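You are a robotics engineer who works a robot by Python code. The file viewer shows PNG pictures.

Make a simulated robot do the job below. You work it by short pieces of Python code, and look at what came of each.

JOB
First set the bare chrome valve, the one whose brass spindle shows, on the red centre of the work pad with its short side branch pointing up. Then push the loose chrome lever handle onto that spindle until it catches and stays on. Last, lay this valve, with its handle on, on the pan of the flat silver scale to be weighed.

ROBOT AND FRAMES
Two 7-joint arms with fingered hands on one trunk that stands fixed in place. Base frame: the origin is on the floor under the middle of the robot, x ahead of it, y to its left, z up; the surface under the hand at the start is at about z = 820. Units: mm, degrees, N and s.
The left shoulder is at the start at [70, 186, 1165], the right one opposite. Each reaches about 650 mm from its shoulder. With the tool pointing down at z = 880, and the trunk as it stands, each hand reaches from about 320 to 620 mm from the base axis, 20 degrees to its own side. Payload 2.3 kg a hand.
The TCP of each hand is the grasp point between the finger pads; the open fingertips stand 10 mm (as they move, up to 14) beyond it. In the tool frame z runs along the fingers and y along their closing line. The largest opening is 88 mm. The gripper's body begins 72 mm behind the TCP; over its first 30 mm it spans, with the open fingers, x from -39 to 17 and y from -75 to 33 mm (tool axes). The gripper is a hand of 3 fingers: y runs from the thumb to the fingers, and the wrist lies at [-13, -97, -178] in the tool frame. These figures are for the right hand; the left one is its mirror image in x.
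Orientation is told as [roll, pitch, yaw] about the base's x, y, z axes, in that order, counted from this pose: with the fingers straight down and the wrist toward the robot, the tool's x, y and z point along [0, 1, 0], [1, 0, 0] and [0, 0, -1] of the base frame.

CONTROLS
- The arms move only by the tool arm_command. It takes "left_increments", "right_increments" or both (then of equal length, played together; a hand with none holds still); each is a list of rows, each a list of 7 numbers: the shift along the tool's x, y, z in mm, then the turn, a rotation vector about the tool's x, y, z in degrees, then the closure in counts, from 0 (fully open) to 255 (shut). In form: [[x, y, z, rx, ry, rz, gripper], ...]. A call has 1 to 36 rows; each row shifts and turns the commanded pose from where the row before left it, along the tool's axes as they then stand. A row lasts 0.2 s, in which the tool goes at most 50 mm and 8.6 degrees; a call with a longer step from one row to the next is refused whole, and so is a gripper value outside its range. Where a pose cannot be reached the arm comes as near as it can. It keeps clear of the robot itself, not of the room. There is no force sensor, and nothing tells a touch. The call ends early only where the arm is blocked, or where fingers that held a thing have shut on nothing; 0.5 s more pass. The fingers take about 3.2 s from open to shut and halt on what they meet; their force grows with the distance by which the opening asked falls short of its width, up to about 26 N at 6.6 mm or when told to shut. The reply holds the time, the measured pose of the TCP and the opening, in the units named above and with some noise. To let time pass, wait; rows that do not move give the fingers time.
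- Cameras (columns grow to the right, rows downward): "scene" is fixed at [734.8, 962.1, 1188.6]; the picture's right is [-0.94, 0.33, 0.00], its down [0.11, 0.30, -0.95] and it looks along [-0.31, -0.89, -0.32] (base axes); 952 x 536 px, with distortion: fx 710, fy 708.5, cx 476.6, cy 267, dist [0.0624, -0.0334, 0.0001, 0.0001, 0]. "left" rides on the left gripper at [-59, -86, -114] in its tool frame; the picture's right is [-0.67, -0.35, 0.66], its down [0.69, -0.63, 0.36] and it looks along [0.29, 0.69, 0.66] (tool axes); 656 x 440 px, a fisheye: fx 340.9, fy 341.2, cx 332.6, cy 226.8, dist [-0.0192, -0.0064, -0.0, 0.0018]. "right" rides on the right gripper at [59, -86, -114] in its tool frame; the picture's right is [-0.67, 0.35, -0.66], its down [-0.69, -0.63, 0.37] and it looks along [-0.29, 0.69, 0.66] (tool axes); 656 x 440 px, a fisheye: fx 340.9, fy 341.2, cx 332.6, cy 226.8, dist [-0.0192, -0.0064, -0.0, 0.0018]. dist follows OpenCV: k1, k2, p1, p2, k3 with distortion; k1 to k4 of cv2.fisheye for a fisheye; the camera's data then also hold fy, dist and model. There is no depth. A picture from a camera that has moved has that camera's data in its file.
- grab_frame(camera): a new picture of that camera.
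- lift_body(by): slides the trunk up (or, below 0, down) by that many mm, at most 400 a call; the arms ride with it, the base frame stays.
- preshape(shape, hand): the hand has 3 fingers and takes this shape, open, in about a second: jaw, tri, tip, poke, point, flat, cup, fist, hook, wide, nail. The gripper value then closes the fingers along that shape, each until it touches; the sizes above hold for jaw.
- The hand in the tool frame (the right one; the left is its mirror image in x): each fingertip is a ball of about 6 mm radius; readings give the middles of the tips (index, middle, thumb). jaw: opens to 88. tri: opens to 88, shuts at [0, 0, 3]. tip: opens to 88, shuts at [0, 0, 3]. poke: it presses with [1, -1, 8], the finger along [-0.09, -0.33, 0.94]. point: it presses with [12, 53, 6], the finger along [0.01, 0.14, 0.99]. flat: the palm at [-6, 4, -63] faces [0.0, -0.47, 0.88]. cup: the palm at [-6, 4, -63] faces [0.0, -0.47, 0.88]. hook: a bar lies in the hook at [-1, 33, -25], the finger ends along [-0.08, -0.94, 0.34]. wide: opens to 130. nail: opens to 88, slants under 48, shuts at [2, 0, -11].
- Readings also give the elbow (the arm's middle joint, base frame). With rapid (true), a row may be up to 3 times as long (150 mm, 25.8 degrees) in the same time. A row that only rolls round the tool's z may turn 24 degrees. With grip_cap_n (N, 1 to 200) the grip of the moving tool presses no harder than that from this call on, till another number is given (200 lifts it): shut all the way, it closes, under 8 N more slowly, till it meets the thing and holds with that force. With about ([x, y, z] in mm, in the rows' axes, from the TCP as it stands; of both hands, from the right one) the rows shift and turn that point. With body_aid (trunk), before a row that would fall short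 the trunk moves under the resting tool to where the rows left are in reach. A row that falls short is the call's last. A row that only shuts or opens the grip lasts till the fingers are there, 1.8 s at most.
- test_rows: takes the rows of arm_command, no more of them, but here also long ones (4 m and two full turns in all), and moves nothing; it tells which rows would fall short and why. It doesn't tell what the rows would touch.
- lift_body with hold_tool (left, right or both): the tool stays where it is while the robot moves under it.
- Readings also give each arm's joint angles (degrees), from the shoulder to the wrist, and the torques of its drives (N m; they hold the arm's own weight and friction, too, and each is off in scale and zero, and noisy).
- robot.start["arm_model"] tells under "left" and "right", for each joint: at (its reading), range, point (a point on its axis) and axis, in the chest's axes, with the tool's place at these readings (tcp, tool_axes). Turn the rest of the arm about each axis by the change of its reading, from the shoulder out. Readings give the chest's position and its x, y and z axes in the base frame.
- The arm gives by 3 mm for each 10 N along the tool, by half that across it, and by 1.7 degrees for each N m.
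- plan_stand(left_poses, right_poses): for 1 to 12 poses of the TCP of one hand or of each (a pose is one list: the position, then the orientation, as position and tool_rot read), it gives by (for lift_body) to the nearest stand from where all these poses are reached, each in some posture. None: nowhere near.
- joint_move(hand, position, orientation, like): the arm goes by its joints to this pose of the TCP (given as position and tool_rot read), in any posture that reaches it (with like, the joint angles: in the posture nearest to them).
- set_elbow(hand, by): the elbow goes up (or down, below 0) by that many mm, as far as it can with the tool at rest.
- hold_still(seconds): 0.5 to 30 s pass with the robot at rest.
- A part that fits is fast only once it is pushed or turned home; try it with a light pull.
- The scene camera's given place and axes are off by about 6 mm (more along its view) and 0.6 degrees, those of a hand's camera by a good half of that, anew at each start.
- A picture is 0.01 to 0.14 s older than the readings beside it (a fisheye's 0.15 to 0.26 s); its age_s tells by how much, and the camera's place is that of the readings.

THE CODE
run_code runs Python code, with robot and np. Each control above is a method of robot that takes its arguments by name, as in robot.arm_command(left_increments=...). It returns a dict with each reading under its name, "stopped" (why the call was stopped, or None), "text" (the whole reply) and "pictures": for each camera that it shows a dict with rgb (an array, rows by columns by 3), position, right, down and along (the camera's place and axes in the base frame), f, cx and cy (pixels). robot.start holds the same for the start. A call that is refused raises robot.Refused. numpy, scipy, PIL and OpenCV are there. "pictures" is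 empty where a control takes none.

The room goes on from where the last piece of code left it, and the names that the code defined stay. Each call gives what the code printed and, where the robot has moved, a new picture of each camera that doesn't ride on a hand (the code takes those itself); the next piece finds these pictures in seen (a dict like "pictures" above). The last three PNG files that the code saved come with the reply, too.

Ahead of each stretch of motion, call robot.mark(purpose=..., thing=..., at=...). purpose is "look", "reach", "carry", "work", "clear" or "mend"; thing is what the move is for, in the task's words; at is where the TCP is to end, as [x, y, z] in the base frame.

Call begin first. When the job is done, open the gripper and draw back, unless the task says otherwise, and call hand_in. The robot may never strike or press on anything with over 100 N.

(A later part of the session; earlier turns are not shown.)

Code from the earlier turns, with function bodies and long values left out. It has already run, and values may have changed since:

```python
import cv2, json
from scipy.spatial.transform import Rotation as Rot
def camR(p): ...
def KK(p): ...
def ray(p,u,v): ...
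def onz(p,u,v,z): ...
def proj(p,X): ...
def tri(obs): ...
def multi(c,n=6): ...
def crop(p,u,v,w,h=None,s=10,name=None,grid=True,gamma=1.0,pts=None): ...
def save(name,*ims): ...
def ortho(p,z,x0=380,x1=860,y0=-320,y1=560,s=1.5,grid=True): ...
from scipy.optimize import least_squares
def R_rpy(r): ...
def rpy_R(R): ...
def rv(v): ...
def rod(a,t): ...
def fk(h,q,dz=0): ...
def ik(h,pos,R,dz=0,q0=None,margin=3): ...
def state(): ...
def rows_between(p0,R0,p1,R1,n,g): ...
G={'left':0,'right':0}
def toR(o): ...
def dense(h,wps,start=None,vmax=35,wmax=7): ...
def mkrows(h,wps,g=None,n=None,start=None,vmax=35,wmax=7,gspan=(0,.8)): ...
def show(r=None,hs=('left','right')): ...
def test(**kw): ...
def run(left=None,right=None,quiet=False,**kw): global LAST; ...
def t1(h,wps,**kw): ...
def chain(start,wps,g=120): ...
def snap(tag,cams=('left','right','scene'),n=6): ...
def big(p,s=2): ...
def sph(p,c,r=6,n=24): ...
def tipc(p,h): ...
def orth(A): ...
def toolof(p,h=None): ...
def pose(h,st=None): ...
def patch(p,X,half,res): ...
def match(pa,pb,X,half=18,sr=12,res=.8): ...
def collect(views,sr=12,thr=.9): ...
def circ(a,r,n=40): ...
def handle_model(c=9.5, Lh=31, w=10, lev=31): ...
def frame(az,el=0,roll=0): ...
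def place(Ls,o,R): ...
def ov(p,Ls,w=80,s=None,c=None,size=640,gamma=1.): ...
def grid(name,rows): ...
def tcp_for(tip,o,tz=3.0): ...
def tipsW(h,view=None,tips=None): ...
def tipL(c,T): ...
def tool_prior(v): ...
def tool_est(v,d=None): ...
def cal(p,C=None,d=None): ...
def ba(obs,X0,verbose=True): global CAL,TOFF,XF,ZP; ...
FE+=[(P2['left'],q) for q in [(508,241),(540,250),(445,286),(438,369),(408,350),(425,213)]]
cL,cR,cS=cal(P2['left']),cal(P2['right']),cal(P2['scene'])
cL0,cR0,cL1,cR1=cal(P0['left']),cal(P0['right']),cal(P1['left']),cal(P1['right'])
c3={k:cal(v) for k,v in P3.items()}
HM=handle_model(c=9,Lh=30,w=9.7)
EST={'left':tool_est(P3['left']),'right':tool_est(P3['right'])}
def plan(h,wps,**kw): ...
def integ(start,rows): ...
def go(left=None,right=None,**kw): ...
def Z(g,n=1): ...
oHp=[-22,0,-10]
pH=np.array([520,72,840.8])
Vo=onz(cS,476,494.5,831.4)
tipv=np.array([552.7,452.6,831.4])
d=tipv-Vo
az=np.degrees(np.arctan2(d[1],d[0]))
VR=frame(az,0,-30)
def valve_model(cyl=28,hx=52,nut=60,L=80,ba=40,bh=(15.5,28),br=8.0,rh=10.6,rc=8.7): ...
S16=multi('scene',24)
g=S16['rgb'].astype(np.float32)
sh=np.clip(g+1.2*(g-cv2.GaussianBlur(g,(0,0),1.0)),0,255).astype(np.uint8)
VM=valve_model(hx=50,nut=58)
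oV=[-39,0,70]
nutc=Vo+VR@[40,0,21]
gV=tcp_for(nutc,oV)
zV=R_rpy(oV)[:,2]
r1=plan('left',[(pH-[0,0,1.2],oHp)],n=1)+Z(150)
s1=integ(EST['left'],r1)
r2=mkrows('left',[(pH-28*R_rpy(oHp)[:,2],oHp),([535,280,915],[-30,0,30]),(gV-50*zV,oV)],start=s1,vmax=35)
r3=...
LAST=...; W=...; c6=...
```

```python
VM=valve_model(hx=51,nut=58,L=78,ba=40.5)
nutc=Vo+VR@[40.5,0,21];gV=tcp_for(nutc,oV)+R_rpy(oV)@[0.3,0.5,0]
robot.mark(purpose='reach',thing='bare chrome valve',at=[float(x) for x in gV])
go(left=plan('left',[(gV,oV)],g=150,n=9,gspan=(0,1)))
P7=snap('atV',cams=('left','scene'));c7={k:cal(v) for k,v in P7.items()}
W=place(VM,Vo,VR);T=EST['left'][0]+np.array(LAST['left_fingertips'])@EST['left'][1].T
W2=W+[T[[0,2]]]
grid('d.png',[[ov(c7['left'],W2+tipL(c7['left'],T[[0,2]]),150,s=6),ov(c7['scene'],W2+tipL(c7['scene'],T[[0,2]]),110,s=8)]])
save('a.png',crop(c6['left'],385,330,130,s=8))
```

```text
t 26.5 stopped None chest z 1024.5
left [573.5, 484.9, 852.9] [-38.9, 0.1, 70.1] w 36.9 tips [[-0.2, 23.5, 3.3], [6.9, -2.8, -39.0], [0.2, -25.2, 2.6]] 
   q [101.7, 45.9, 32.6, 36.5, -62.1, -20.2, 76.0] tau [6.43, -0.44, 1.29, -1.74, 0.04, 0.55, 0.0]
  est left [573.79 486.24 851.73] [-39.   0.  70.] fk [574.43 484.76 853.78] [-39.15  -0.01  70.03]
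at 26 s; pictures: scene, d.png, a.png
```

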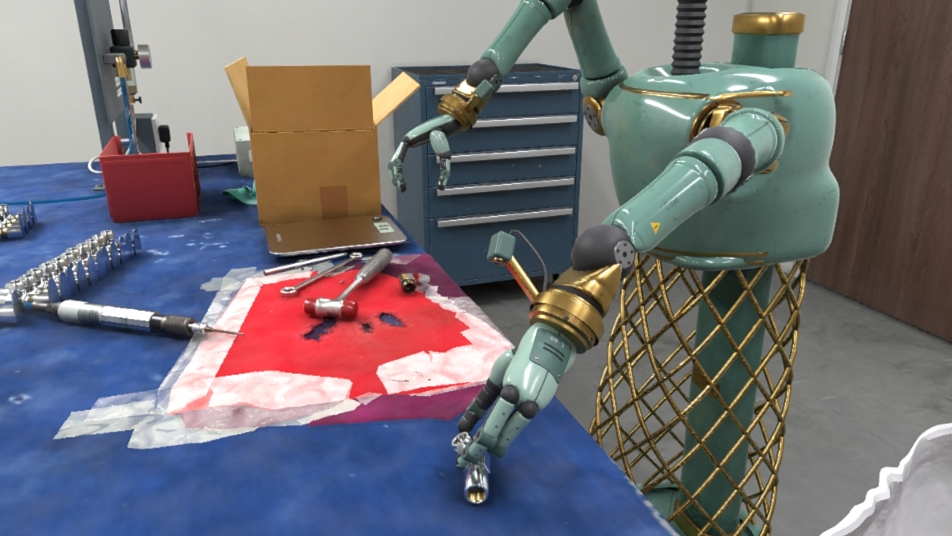

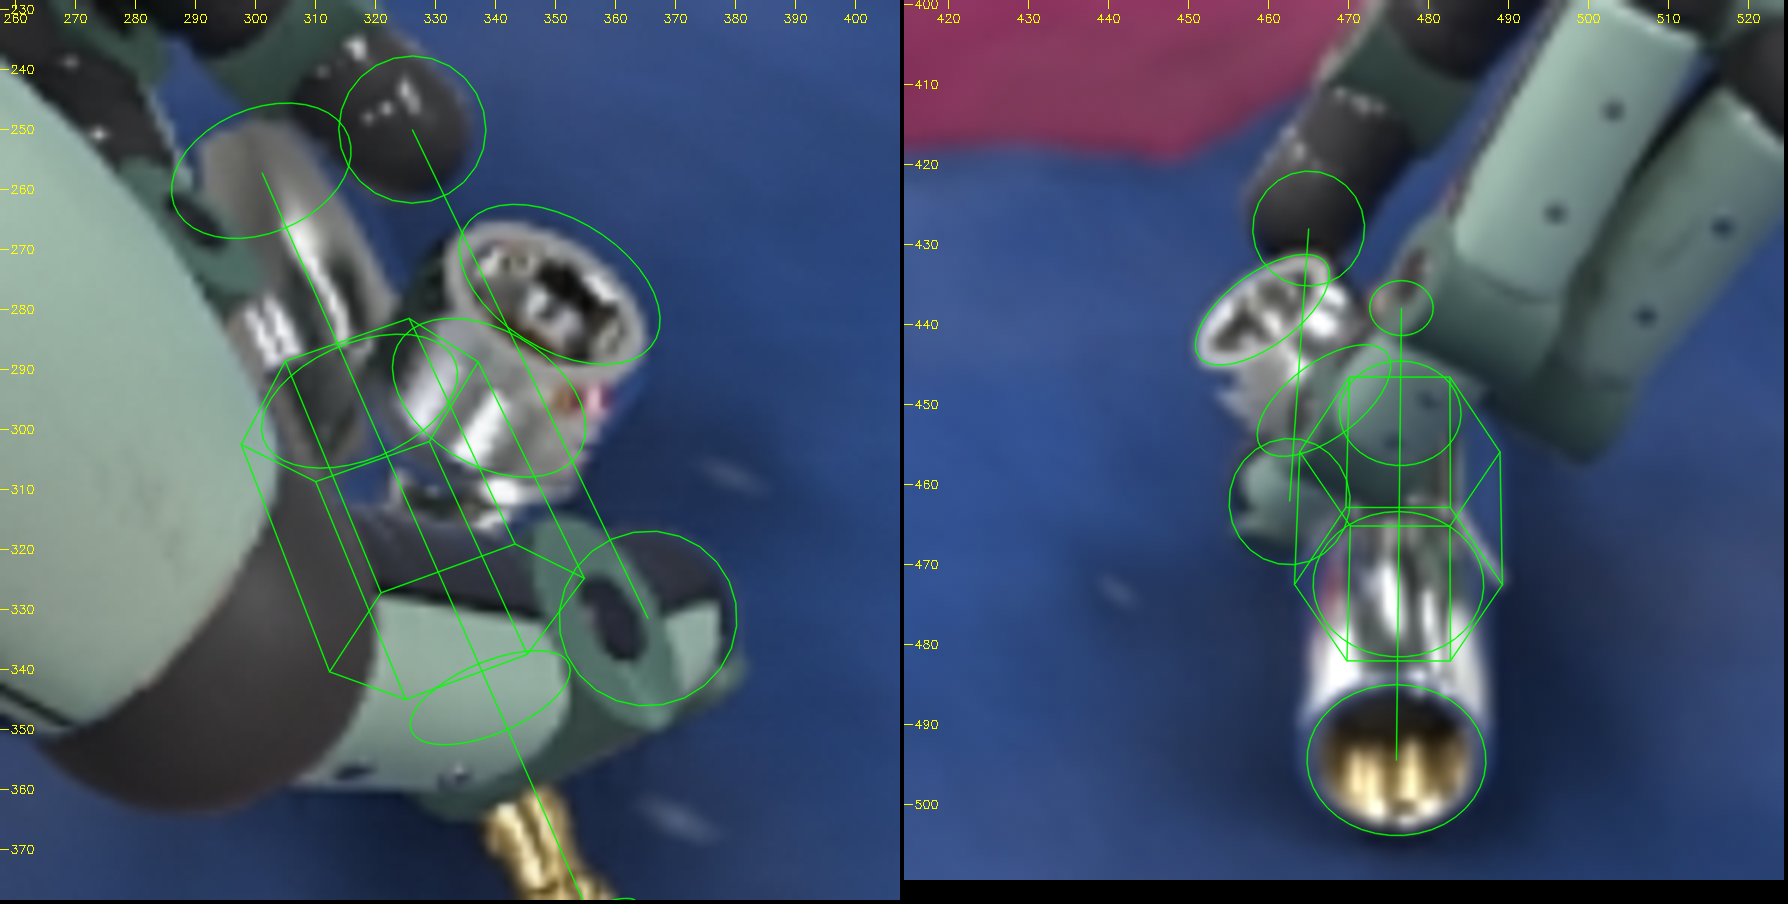

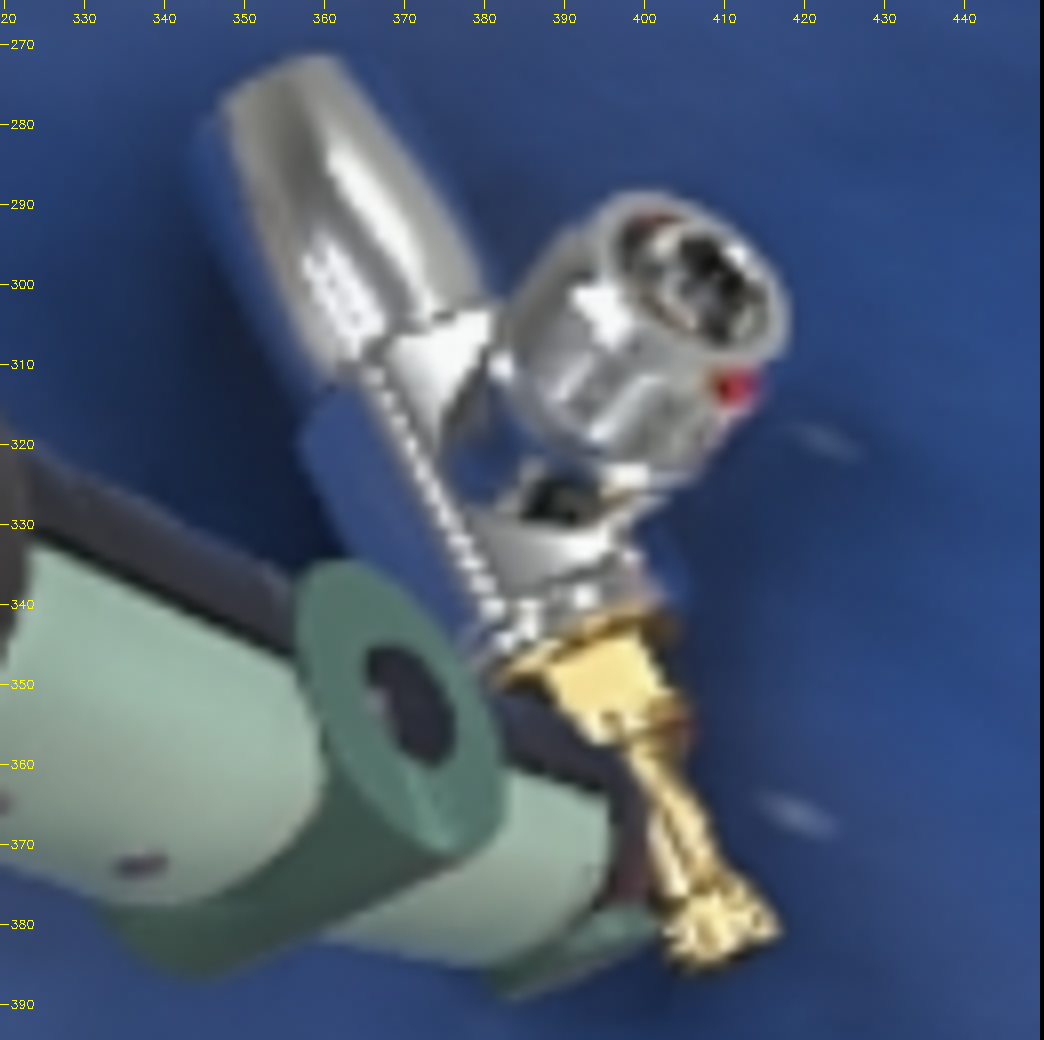

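```python
go(left=Z(255),grip_cap_n=20)
P8=snap('gripV',cams=('left','scene'));c8={k:cal(v) for k,v in P8.items()}
W=place(VM,Vo,VR)
grid('d.png',[[ov(c8['left'],W,150,s=6),ov(c8['scene'],W,110,s=8)]])
```

```text
t 28.3 stopped None chest z 1024.5
left [574.2, 486.0, 851.0] [-38.9, 0.1, 70.1] w 12.9 tips [[-1.8, 11.3, 3.4], [6.9, -2.5, -43.9], [0.1, -12.5, 2.4]] 
   q [101.6, 46.0, 32.6, 36.5, -62.1, -20.1, 75.9] tau [7.48, -0.82, 1.29, -1.98, 0.0, 0.6, 0.04]
  est left [573.79 486.24 851.73] [-39.   0.  70.] fk [573.83 485.53 853.02] [-39.08  -0.07  70.03]
at 28 s; pictures: scene, d.png
```

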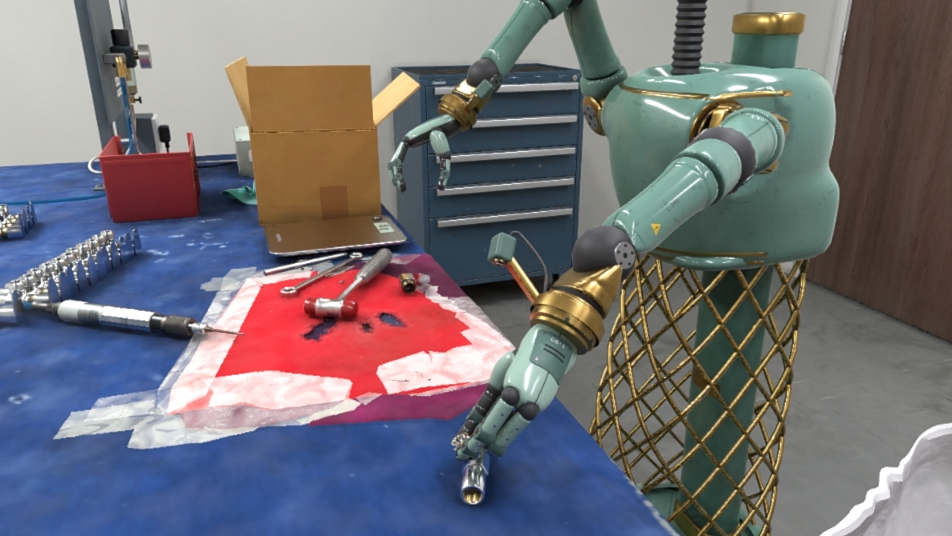

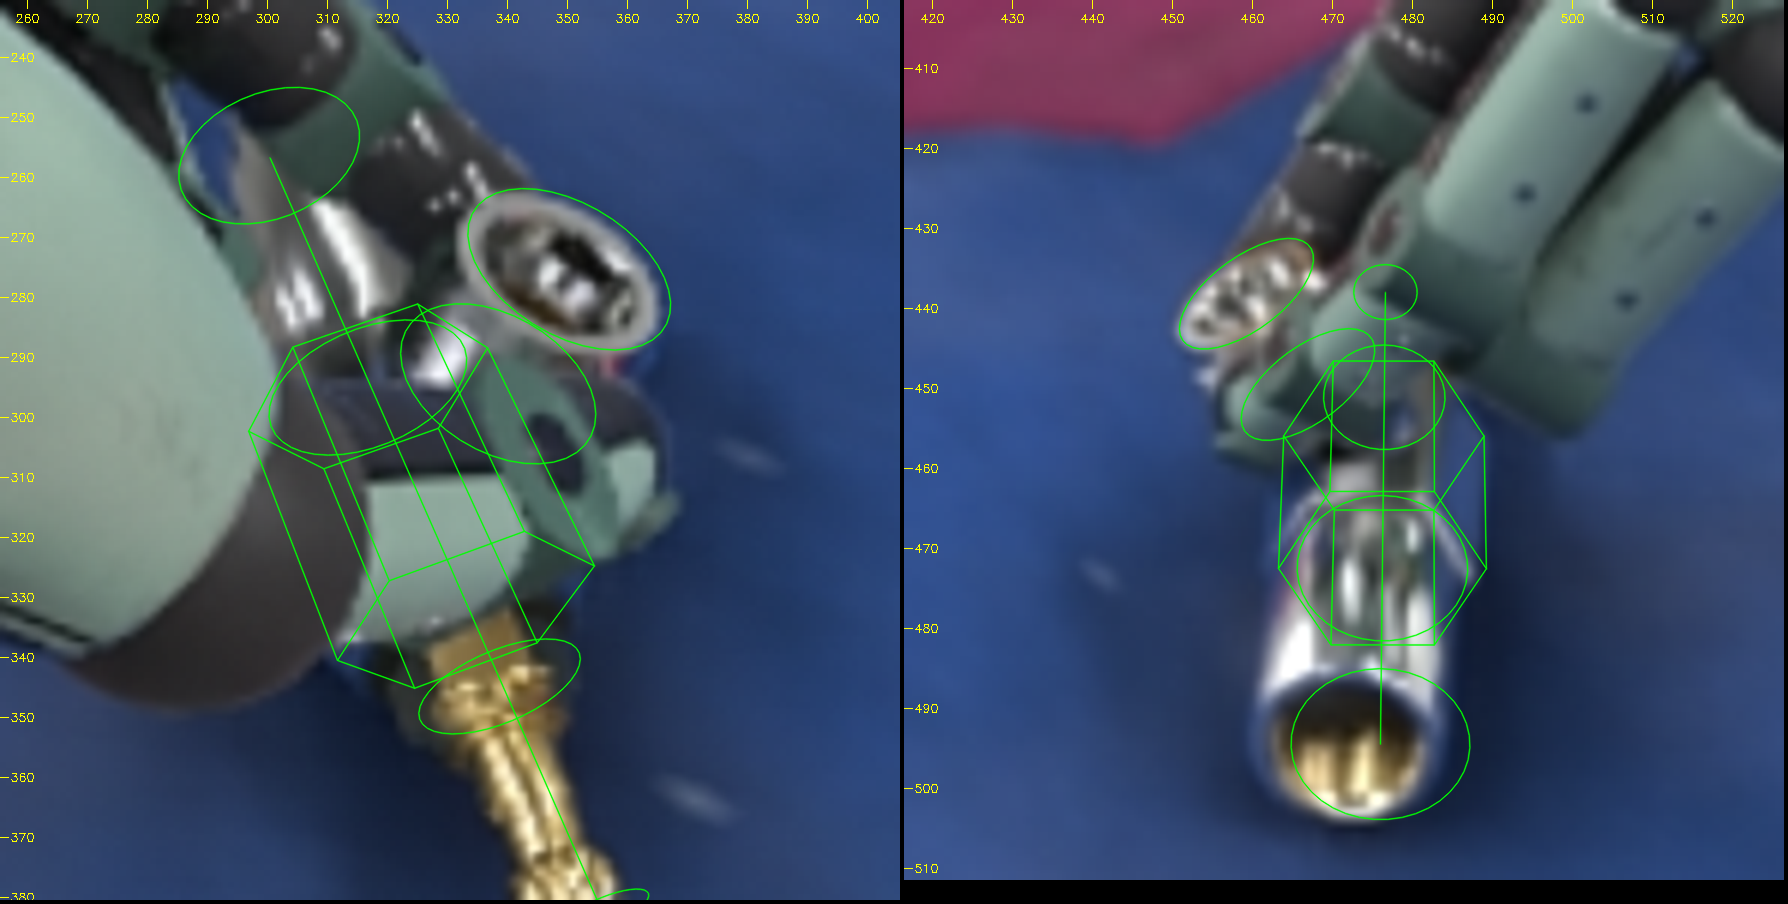

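```python
VR1=frame(az-3.5,0,-30);Vb=Vo+VR@[40.5,0,0]+[0.6,0.3,0];Vo1=Vb-VR1@[40.5,0,0]
p,R=EST['left'];Vrel=(R.T@(Vo1-p),R.T@VR1)
oU=[-67,0,83];RU=R_rpy(oU);base_t=Vrel[0]+Vrel[1]@[40.5,0,0]
pU=np.array([552,152,826.5+10.6])-RU@base_t;print(pU)
rows=plan('left',[(gV+[-2,-4,20],oV),([560,330,880],[-52,0,76]),(pU+[0,0,12],oU)],vmax=28)
ex=chain(integ(EST['left'],rows),[(pU,oU,1),(pU+[16,-3,-3],[-39,0,83],4)],255)
if test(left=rows+ex):
    robot.mark(purpose='carry',thing='bare chrome valve',at=[float(x) for x in pU])
    go(left=rows)
    P9=snap('overpad');c9={k:cal(v) for k,v in P9.items()}
    p,R=EST['left'];W=place(VM,p+R@Vrel[0],R@Vrel[1])
    grid('d.png',[[ov(c9['left'],W,160,s=4),ov(c9['right'],W,100,s=6),ov(c9['scene'],W,80,s=8)]])
    save('a.png',big(P9['left'],1.4),big(P9['right'],1.4))
```

```text
[549.47 152.34 858.77]
every row is in reach
left fingertips at the last pose, as now bent (base frame): [[572.0, 160.0, 854.0], [534.0, 149.0, 885.0], [567.0, 136.0, 853.0]]
t 34.0 stopped None chest z 1024.3
left [552.6, 153.8, 870.2] [-66.8, -0.1, 82.9] w 12.9 tips [[-0.2, 12.3, 2.8], [7.3, -1.9, -49.7], [-0.9, -12.0, 2.5]] 
   q [117.1, -5.8, 21.4, 95.5, 53.8, 70.1, 46.4] tau [7.14, 1.14, 0.09, -1.69, -0.36, 0.67, 0.07]
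  est left [549.47 152.34 870.77] [-67.   0.  83.] fk [550.57 154.83 870.94] [-67.12  -0.07  82.98]
at 34 s; pictures: scene, d.png, a.png
```

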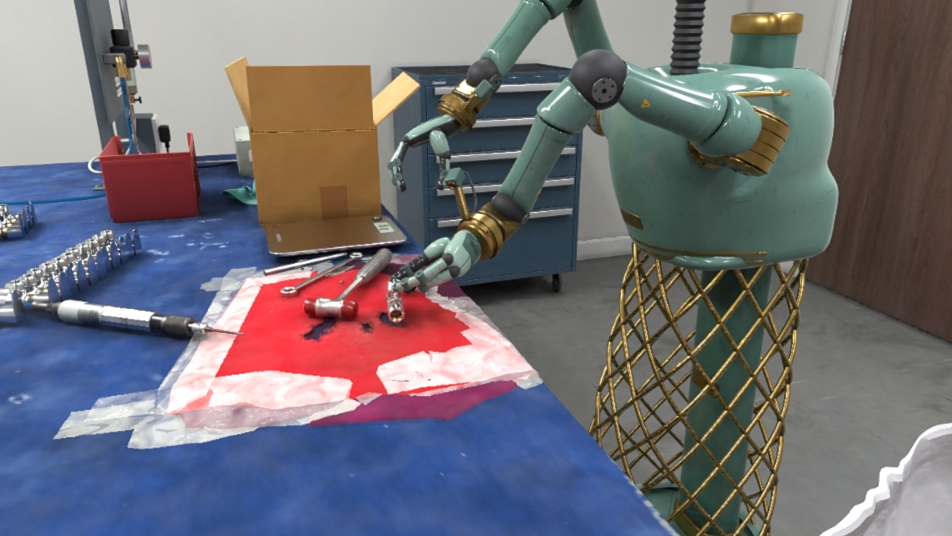

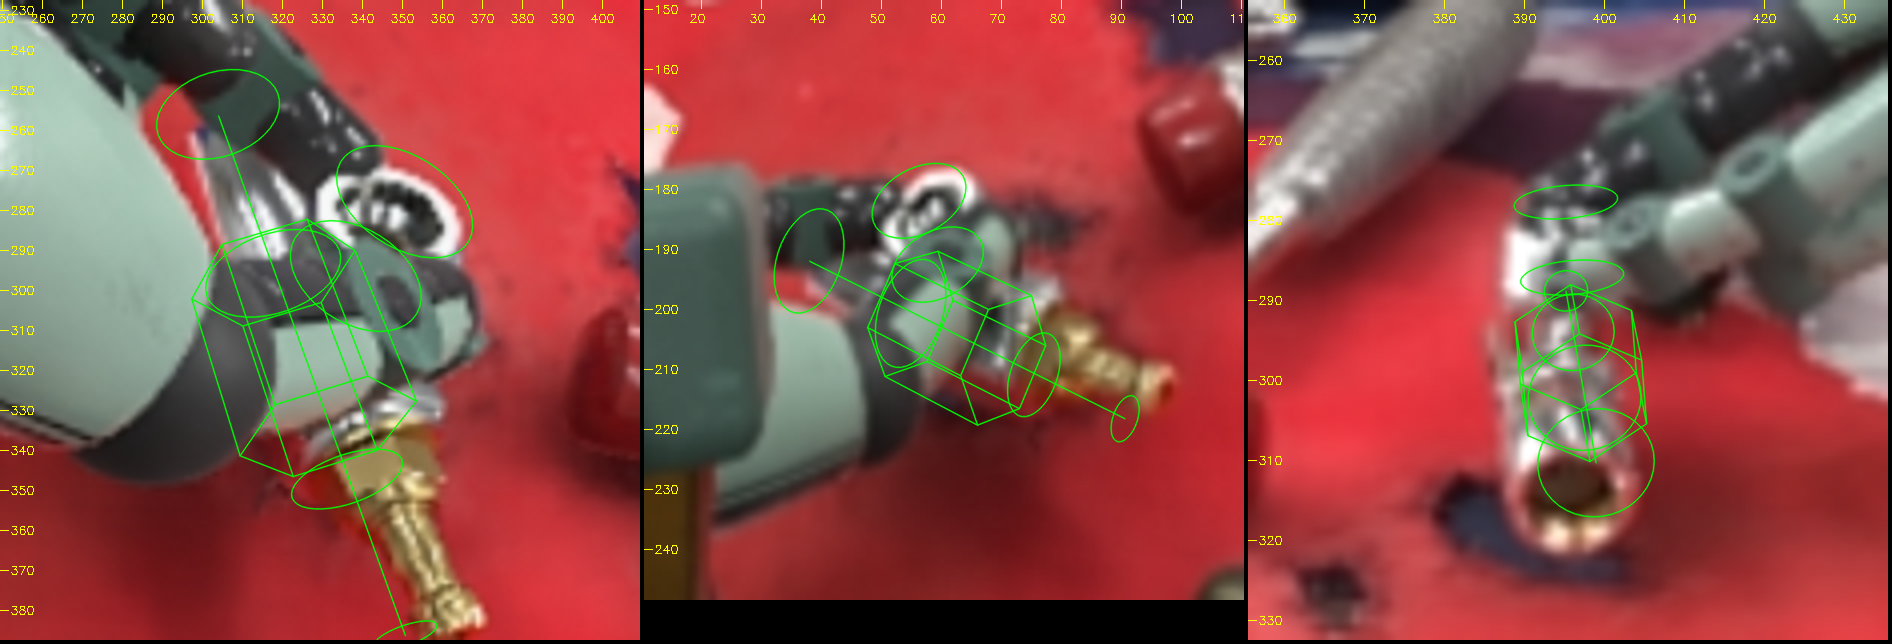

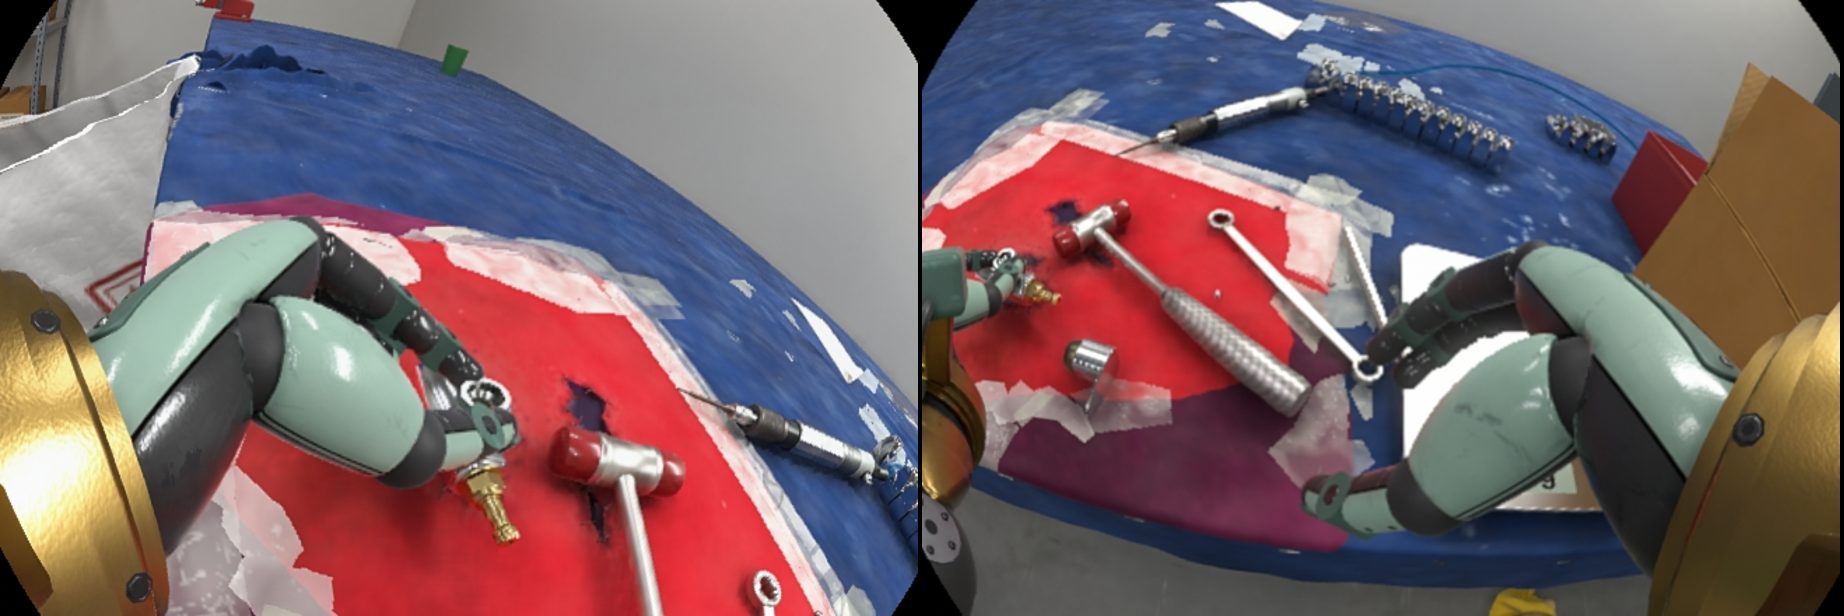

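```python
def localize(v,sr=7,thr=.9,prior=None):
    obs=[]
    for k,(pr,q) in enumerate(FE):
        m=match(cal(pr),cal(v),XF[k],sr=sr)
        if m and m[1]>thr: obs.append((k,m[0]))
    if not obs: print('no features');return
    ks=[k for k,_ in obs];uv=np.array([u for _,u in obs])
    s=least_squares(lambda d:np.r_[((proj(cal(v,None,d),XF[ks])-uv)/.35).ravel(),d/([.9]*3+[.1]*3)],np.zeros(6),loss='soft_l1',f_scale=2)
    v['d']=s.x;p,R=tool_est(v);print('loc',v['cam'],len(ks),'d',s.x,'res',np.median(abs(s.fun[:-6]))*.35,p,rpy_R(R))
for h in('left','right'): localize(P9[h])
c9={k:cal(v) for k,v in P9.items()}
grid('d.png',[[crop(c9['left'],340,325,140,s=6),crop(c9['right'],72,198,64,s=9),crop(c9['scene'],398,300,50,s=10)]])
```

```text
loc left 13 d [-2.08 -2.26  1.1   0.01 -0.04  0.17] res 0.2845117762428515 [549.06 150.79 871.31] [-66.86  -0.03  83.11]
loc right 17 d [-1.41  0.14  0.03 -0.01 -0.11  0.02] res 0.10632591484139199 [459.27 -70.14 939.49] [ 28.12   0.04 -20.17]
at 34 s; pictures: d.png
```

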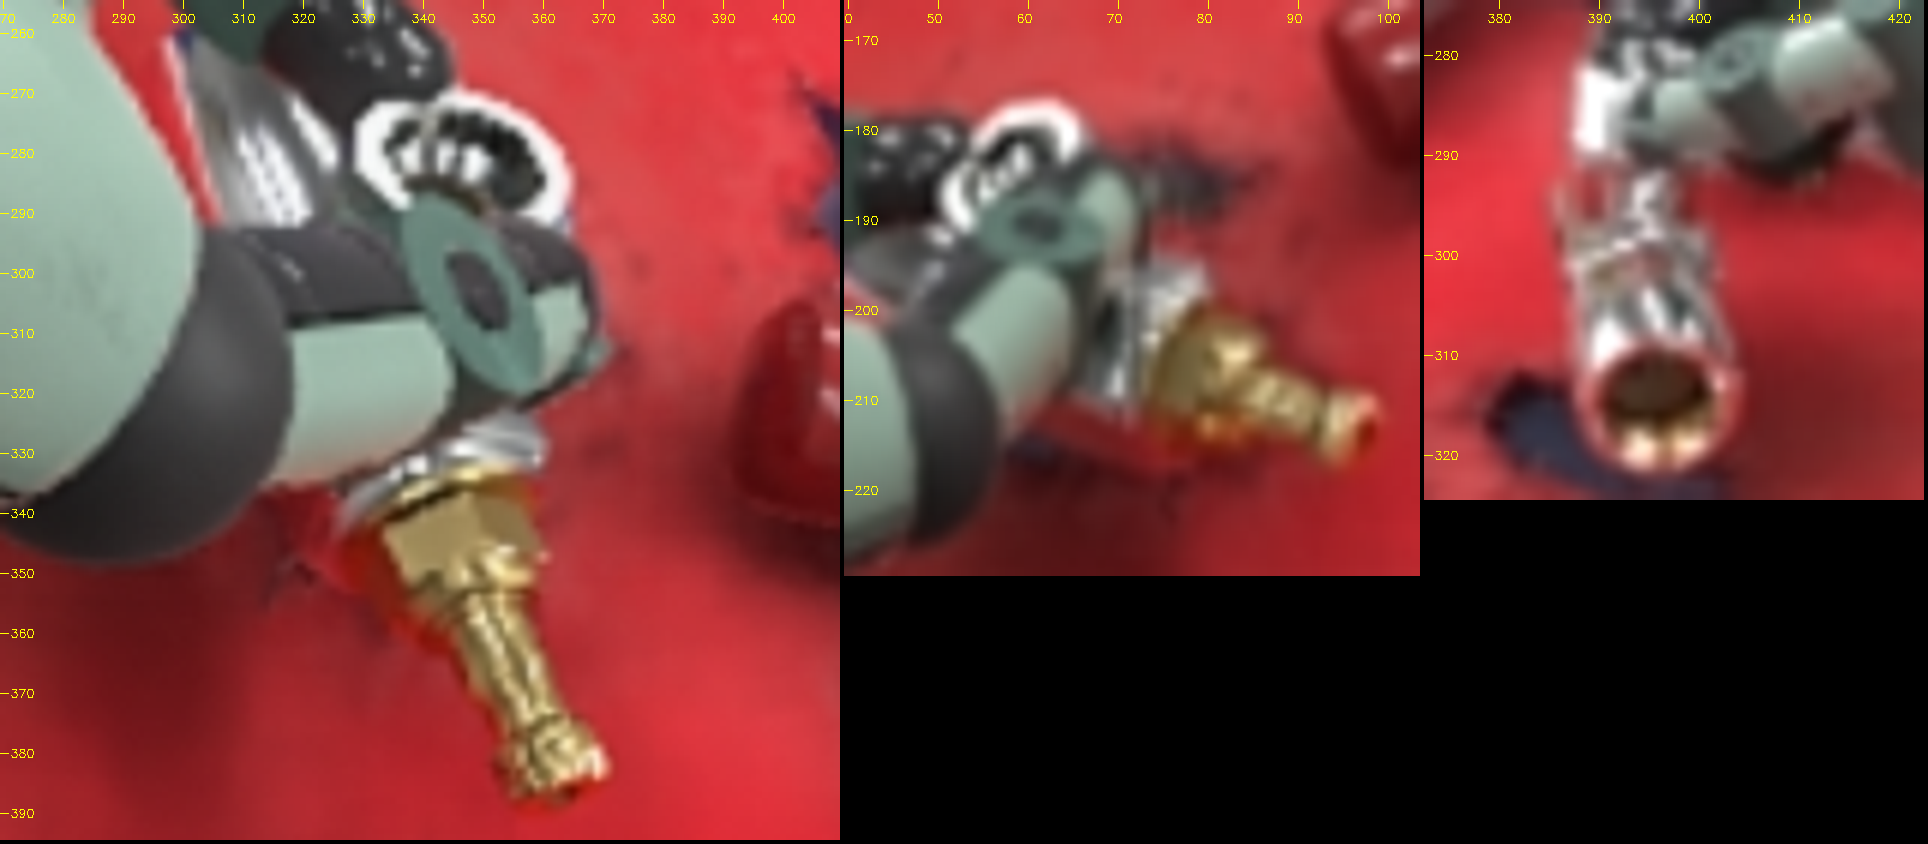

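```python
def fitpose(obs,o0,R0,pw=(30,30)):
    def f(x):
        R=rv(x[3:])@R0
        return np.concatenate([(proj(c,x[:3]+R@np.array(m,float))[0]-uv)/s for c,m,uv,s in obs]+[(x[:3]-o0)/pw[0],x[3:]/pw[1]])
    s=least_squares(f,np.r_[o0,0,0,0]);R=rv(s.x[3:])@R0
    e=Rot.from_matrix(R).as_euler('xyz',degrees=True);print('o',s.x[:3],'az %.1f el %.1f roll %.1f'%(e[2],-e[1],e[0]),'res',s.fun[:-6]);return s.x[:3],R
TIP=[78,0,0];BT=[40.5,0,27.5];INL=[0,0,0]
p,R=EST['left']
o9,R9=fitpose([(c9['left'],TIP,(362.5,384),1),(c9['left'],BT,(346.5,282.3),1),(c9['left'],[58,0,0],(349.5,351.5),1.5),(c9['right'],TIP,(96.8,213.3),.7),(c9['right'],BT,(58.3,183.8),.7),(c9['scene'],INL,(396,315.3),.5)],p+R@Vrel[0],R@Vrel[1])
print('base',o9+R9@[40.5,0,0],'tips in valve frame',R9.T@(tool_est(P9['left'])[0]+R@[0,0,2.7]-o9))
W=place(VM,o9,R9)
grid('d.png',[[ov(c9['left'],W,160,s=4),ov(c9['right'],W,100,s=6),ov(c9['scene'],W,80,s=8)]])
```

```text
o [562.44 188.85 842.94] az -98.6 el 3.6 roll 8.0 res [ 1.27  0.69  0.56 -0.62 -1.94 -1.41  0.02  0.5   0.09  1.08 -0.33  0.06]
base [556.4  148.88 845.5 ] tips in valve frame [41.21 -1.59 25.22]
at 34 s; pictures: d.png
```

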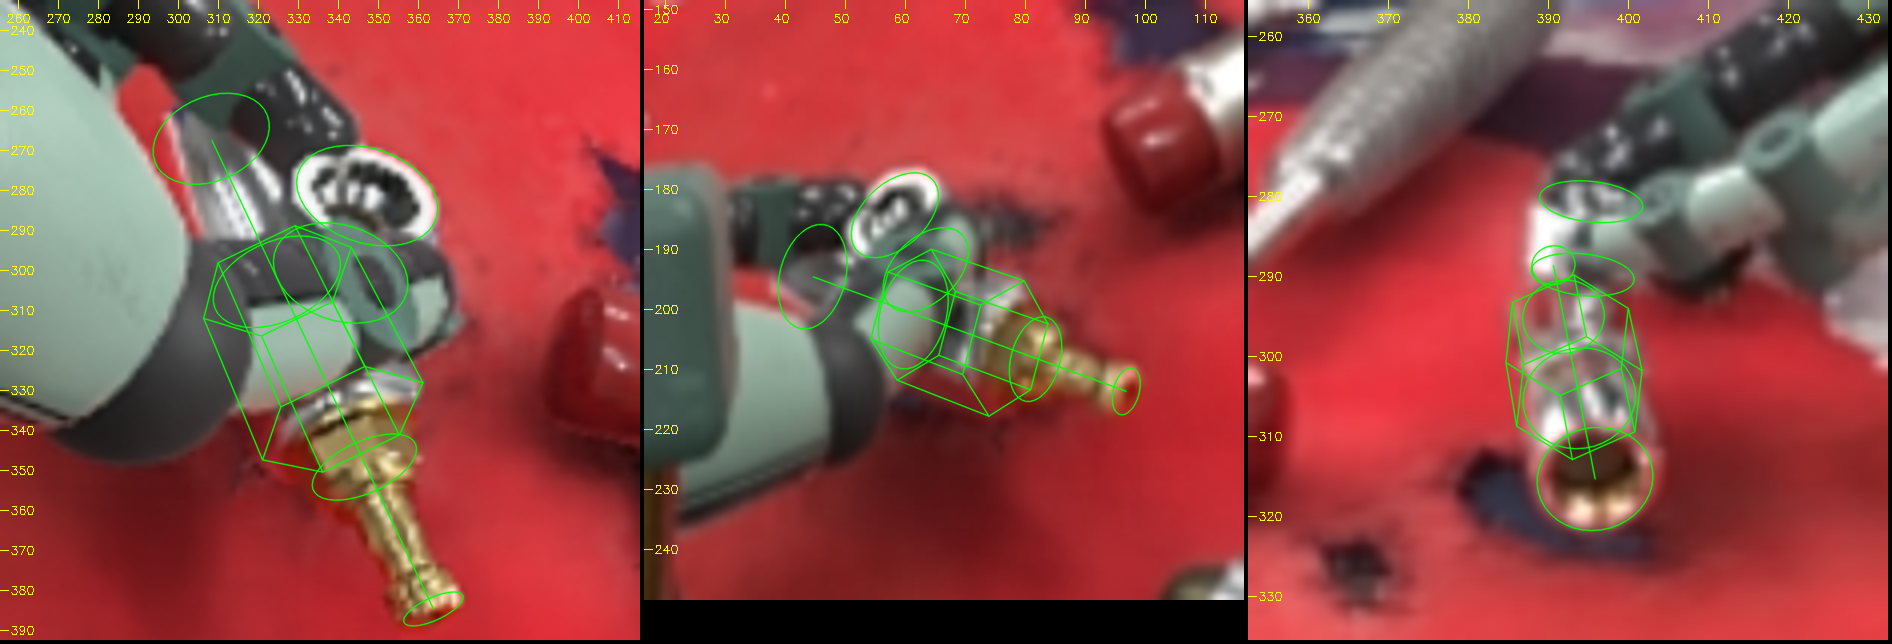

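```python
p,R=tool_est(P9['left']);EST['left']=((p+EST['left'][0])/2,EST['left'][1])
pU=EST['left'][0]+[-6,4,-9.3]
robot.mark(purpose='carry',thing='bare chrome valve',at=[float(x) for x in pU])
go(left=plan('left',[(pU+[0,0,4],[-64,0,82]),(pU,[-63,0,82])],n=5)+Z(255,3))
P10=snap('upright');
for h in('left','right'): localize(P10[h])
c10={k:cal(v) for k,v in P10.items()}
R10=frame(-99,0,0);o10=np.array([549.5,153,837.1])-R10@[40.5,0,0]
W=place(VM,o10,R10)
grid('d.png',[[ov(c10['left'],W,160,s=4),ov(c10['right'],W,100,s=6),ov(c10['scene'],W,80,s=8)],[crop(c10['left'],340,325,140,s=5),crop(c10['right'],72,208,64,s=9),crop(c10['scene'],402,308,50,s=12)]])
```

```text
t 35.6 stopped None chest z 1025.1
left [545.8, 156.1, 862.5] [-63.0, -0.3, 82.3] w 13.0 tips [[-0.2, 12.3, 2.8], [7.3, -1.9, -49.7], [0.0, -11.9, 1.9]] 
   q [118.0, -4.8, 21.3, 97.0, 54.7, 67.8, 43.3] tau [5.53, 0.33, 0.88, -0.52, -0.13, -0.16, -0.11]
  est left [543.26 155.57 861.74] [-63.  -0.  82.] fk [545.68 157.98 863.66] [-63.2   -0.36  82.17]
loc left 12 d [-1.47  0.01  1.21 -0.02  0.07 -0.03] res 0.23561222381165692 [543.7  156.15 864.06] [-62.96  -0.26  82.22]
loc right 18 d [-1.67  0.24  0.2  -0.02 -0.13  0.03] res 0.1184563839215258 [458.72 -69.86 939.72] [ 28.11   0.01 -20.15]
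at 36 s; pictures: scene, d.png
```

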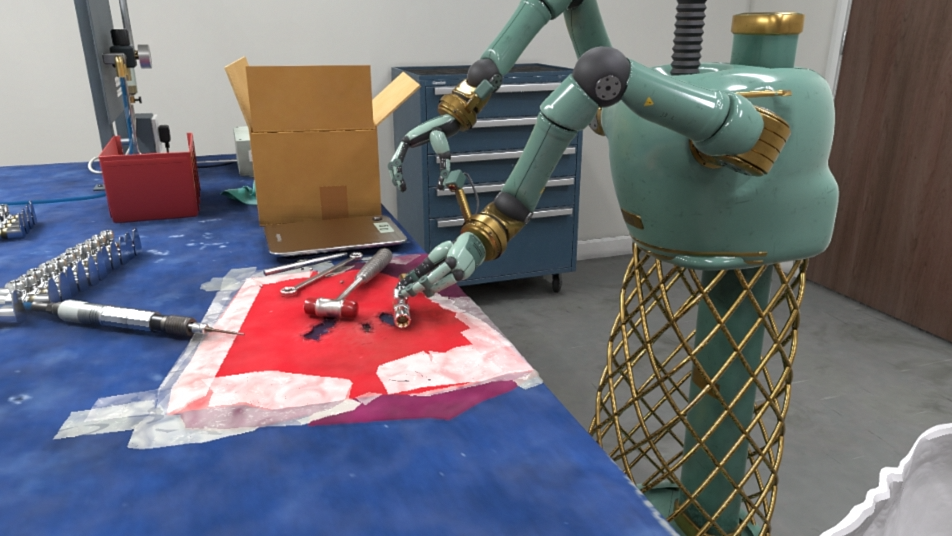

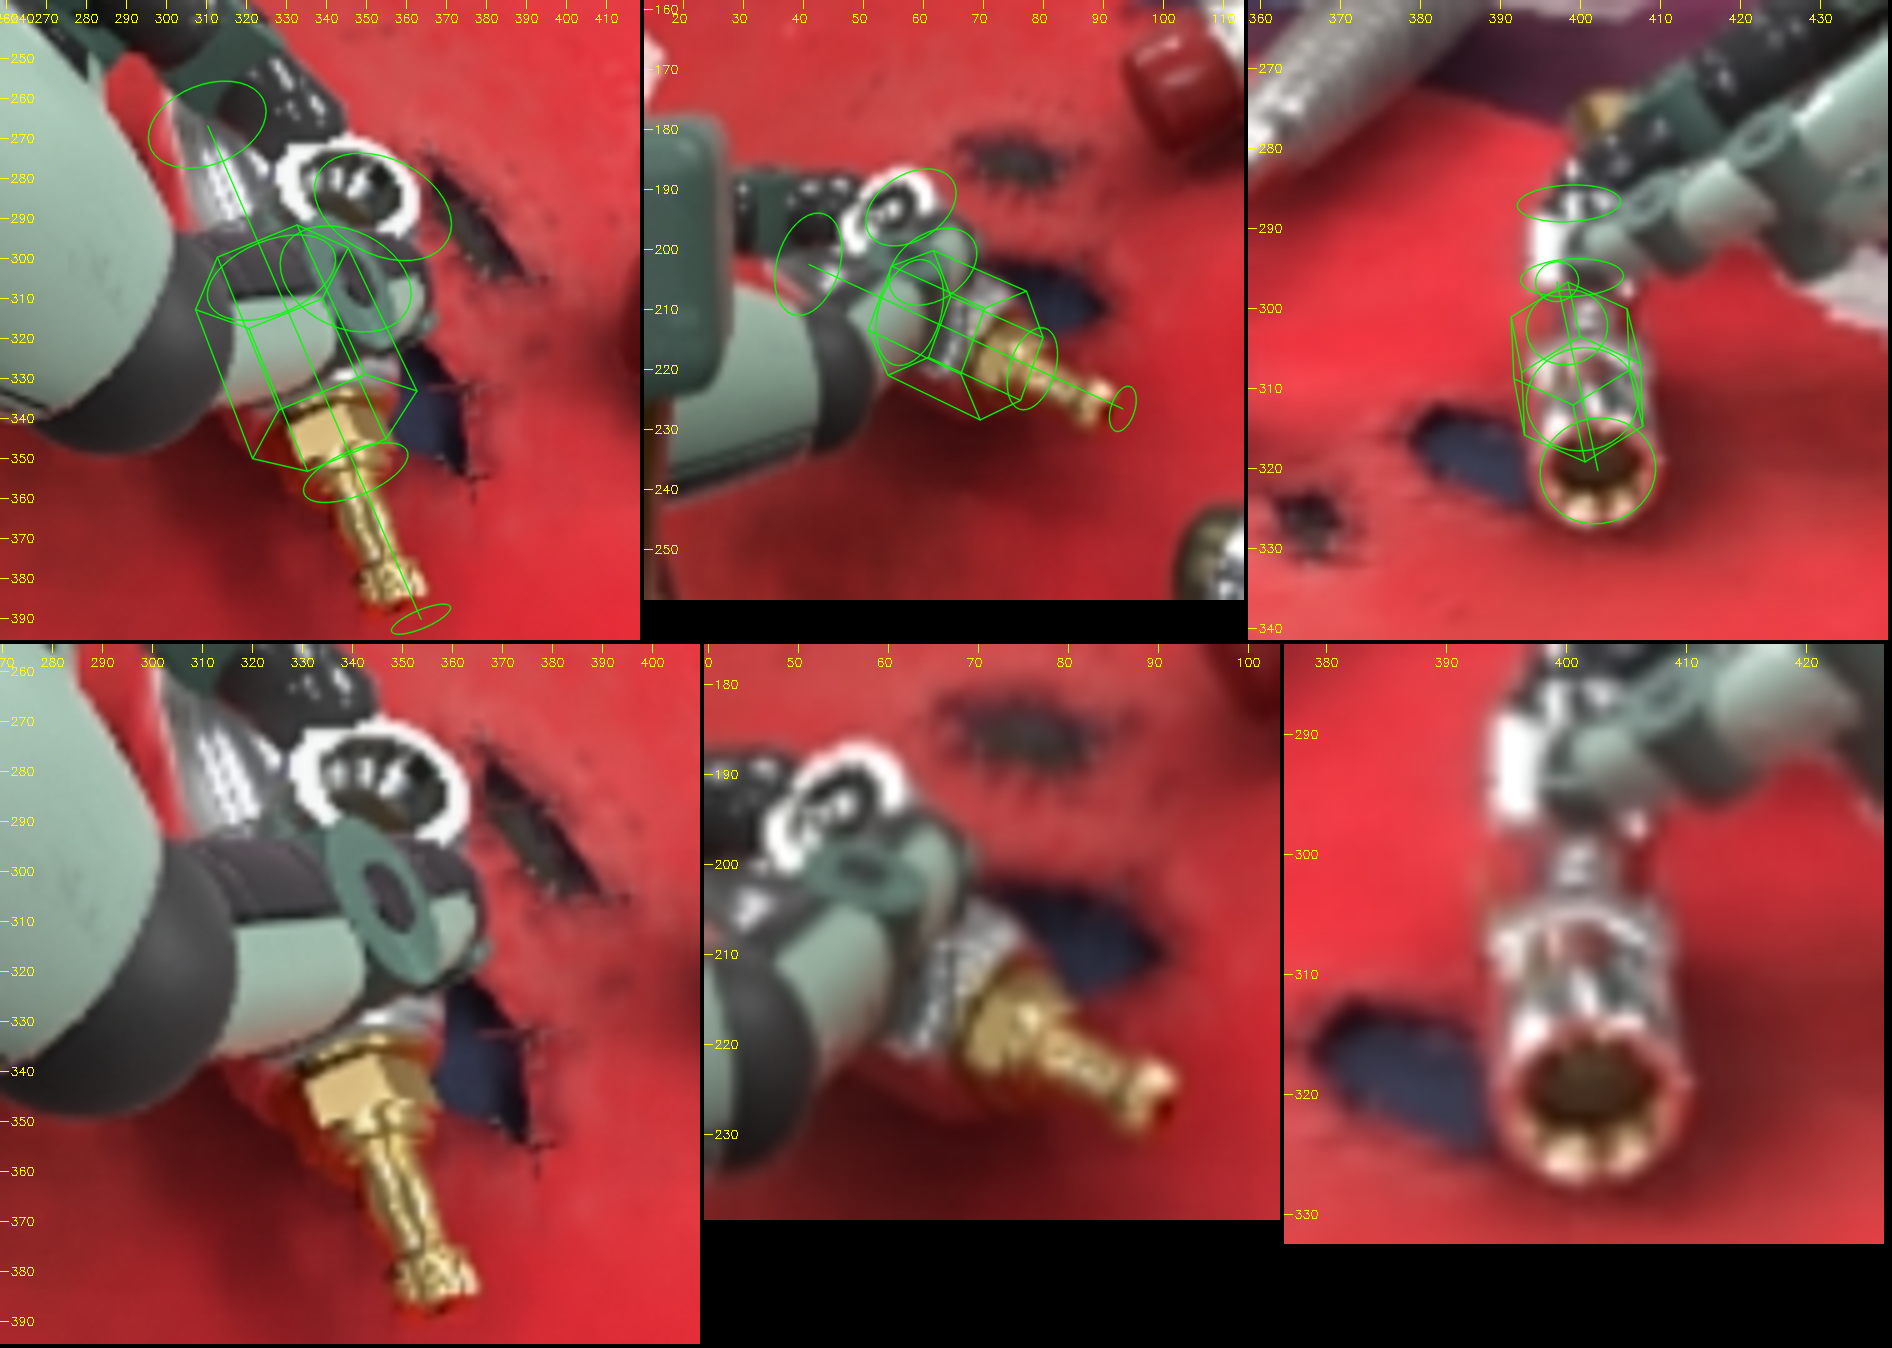

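```python
o10,R10=fitpose([(c10['left'],TIP,(357.3,385),1),(c10['left'],BT,(345.5,283),1),(c10['left'],[58,0,0],(346.5,351.5),1.5),(c10['right'],TIP,(90,226.5),.7),(c10['right'],BT,(54.2,193.6),.7),(c10['scene'],INL,(401.7,320.4),.5)],o10,R10)
print('base',o10+R10@[40.5,0,0],'tips in valve frame',R10.T@(tool_est(P10['left'])[0]+EST['left'][1]@[0,0,2.7]-o10))
Ho2=np.array([525,91.5,836.5]);HR2=frame(-100,0,180)
W=place(HM,Ho2,HR2)
grid('d.png',[[ov(c10['right'],W,80,s=9),ov(c6['scene'],W,50,s=14)]])
```

```text
o [557.1  195.04 837.96] az -101.2 el 0.1 roll 5.4 res [ 1.12  0.88  0.64 -0.43 -1.76 -1.58 -0.06  0.33 -0.22  1.04 -0.3   0.1 ]
base [549.2  155.32 838.04] tips in valve frame [40.67 -0.81 24.98]
at 36 s; pictures: d.png
```

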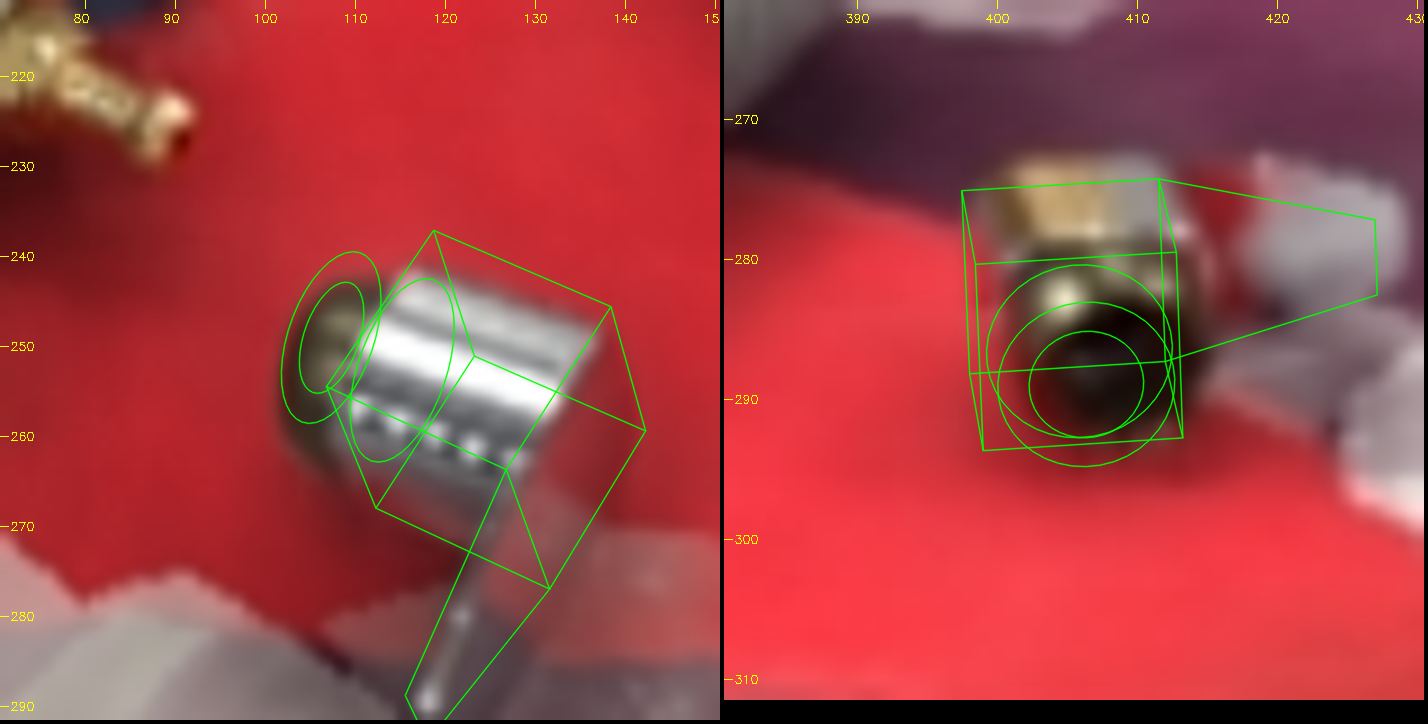

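```python
def arc(h,c,axis,ang,dp=(0,0,0),k=4):
    p,R=EST[h];out=[]
    for f in np.arange(1,k+1)/k:
        Q=rv(np.array(axis)*ang*f);out.append((c+Q@(p-c)+np.array(dp)*f,Q@R))
    return out
u=np.array([np.cos(np.radians(79)),np.sin(np.radians(79)),0])
wps=arc('left',np.array([549.8,155.2,825.6]),u,32,(0,0,1));print(wps[-1][0],rpy_R(wps[-1][1]))
rows=plan('left',wps,n=8)
if test(left=rows):
    robot.mark(purpose='carry',thing='bare chrome valve',at=[float(x) for x in wps[-1][0]])
    go(left=rows)
    P11=snap('eased')
    for h in('left','right'): localize(P11[h])
    c11={k:cal(v) for k,v in P11.items()}
    R11=frame(-101,0,-30);o11=np.array([555,154.2,836.6])-R11@[40.5,0,0];W=place(VM,o11,R11)
    grid('d.png',[[ov(c11['left'],W,160,s=4),ov(c11['right'],W,100,s=6),ov(c11['scene'],W,64,s=10)]])
```

```text
[563.03 151.72 860.68] [-31.04  -1.59  81.54]
every row is in reach
left fingertips at the last pose, as now bent (base frame): [[569.0, 163.0, 857.0], [534.0, 153.0, 898.0], [565.0, 140.0, 857.0]]
t 37.5 stopped None chest z 1023.8
left [566.1, 151.4, 861.7] [-30.7, -1.6, 81.6] w 13.0 tips [[-0.2, 12.3, 2.8], [7.3, -1.9, -49.7], [0.0, -11.9, 1.9]] 
   q [115.4, -2.3, 30.9, 65.9, 92.5, 64.2, -24.0] tau [6.62, 0.88, 0.99, -1.48, -0.1, 0.13, -0.03]
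  est left [563.03 151.72 860.68] [-31.04  -1.59  81.54] fk [566.   153.38 861.25] [-31.24  -1.47  81.74]
loc left 9 d [-0.13 -0.22  1.69 -0.04 -1.07  0.51] res 0.2863673722756914 [565.18 150.98 862.71] [-31.84  -1.62  82.21]
loc right 13 d [-1.11  0.3   0.08 -0.01 -0.03  0.02] res 0.09798218858466612 [459.49 -70.09 939.6 ] [ 28.09   0.05 -20.17]
at 37 s; pictures: scene, d.png
```

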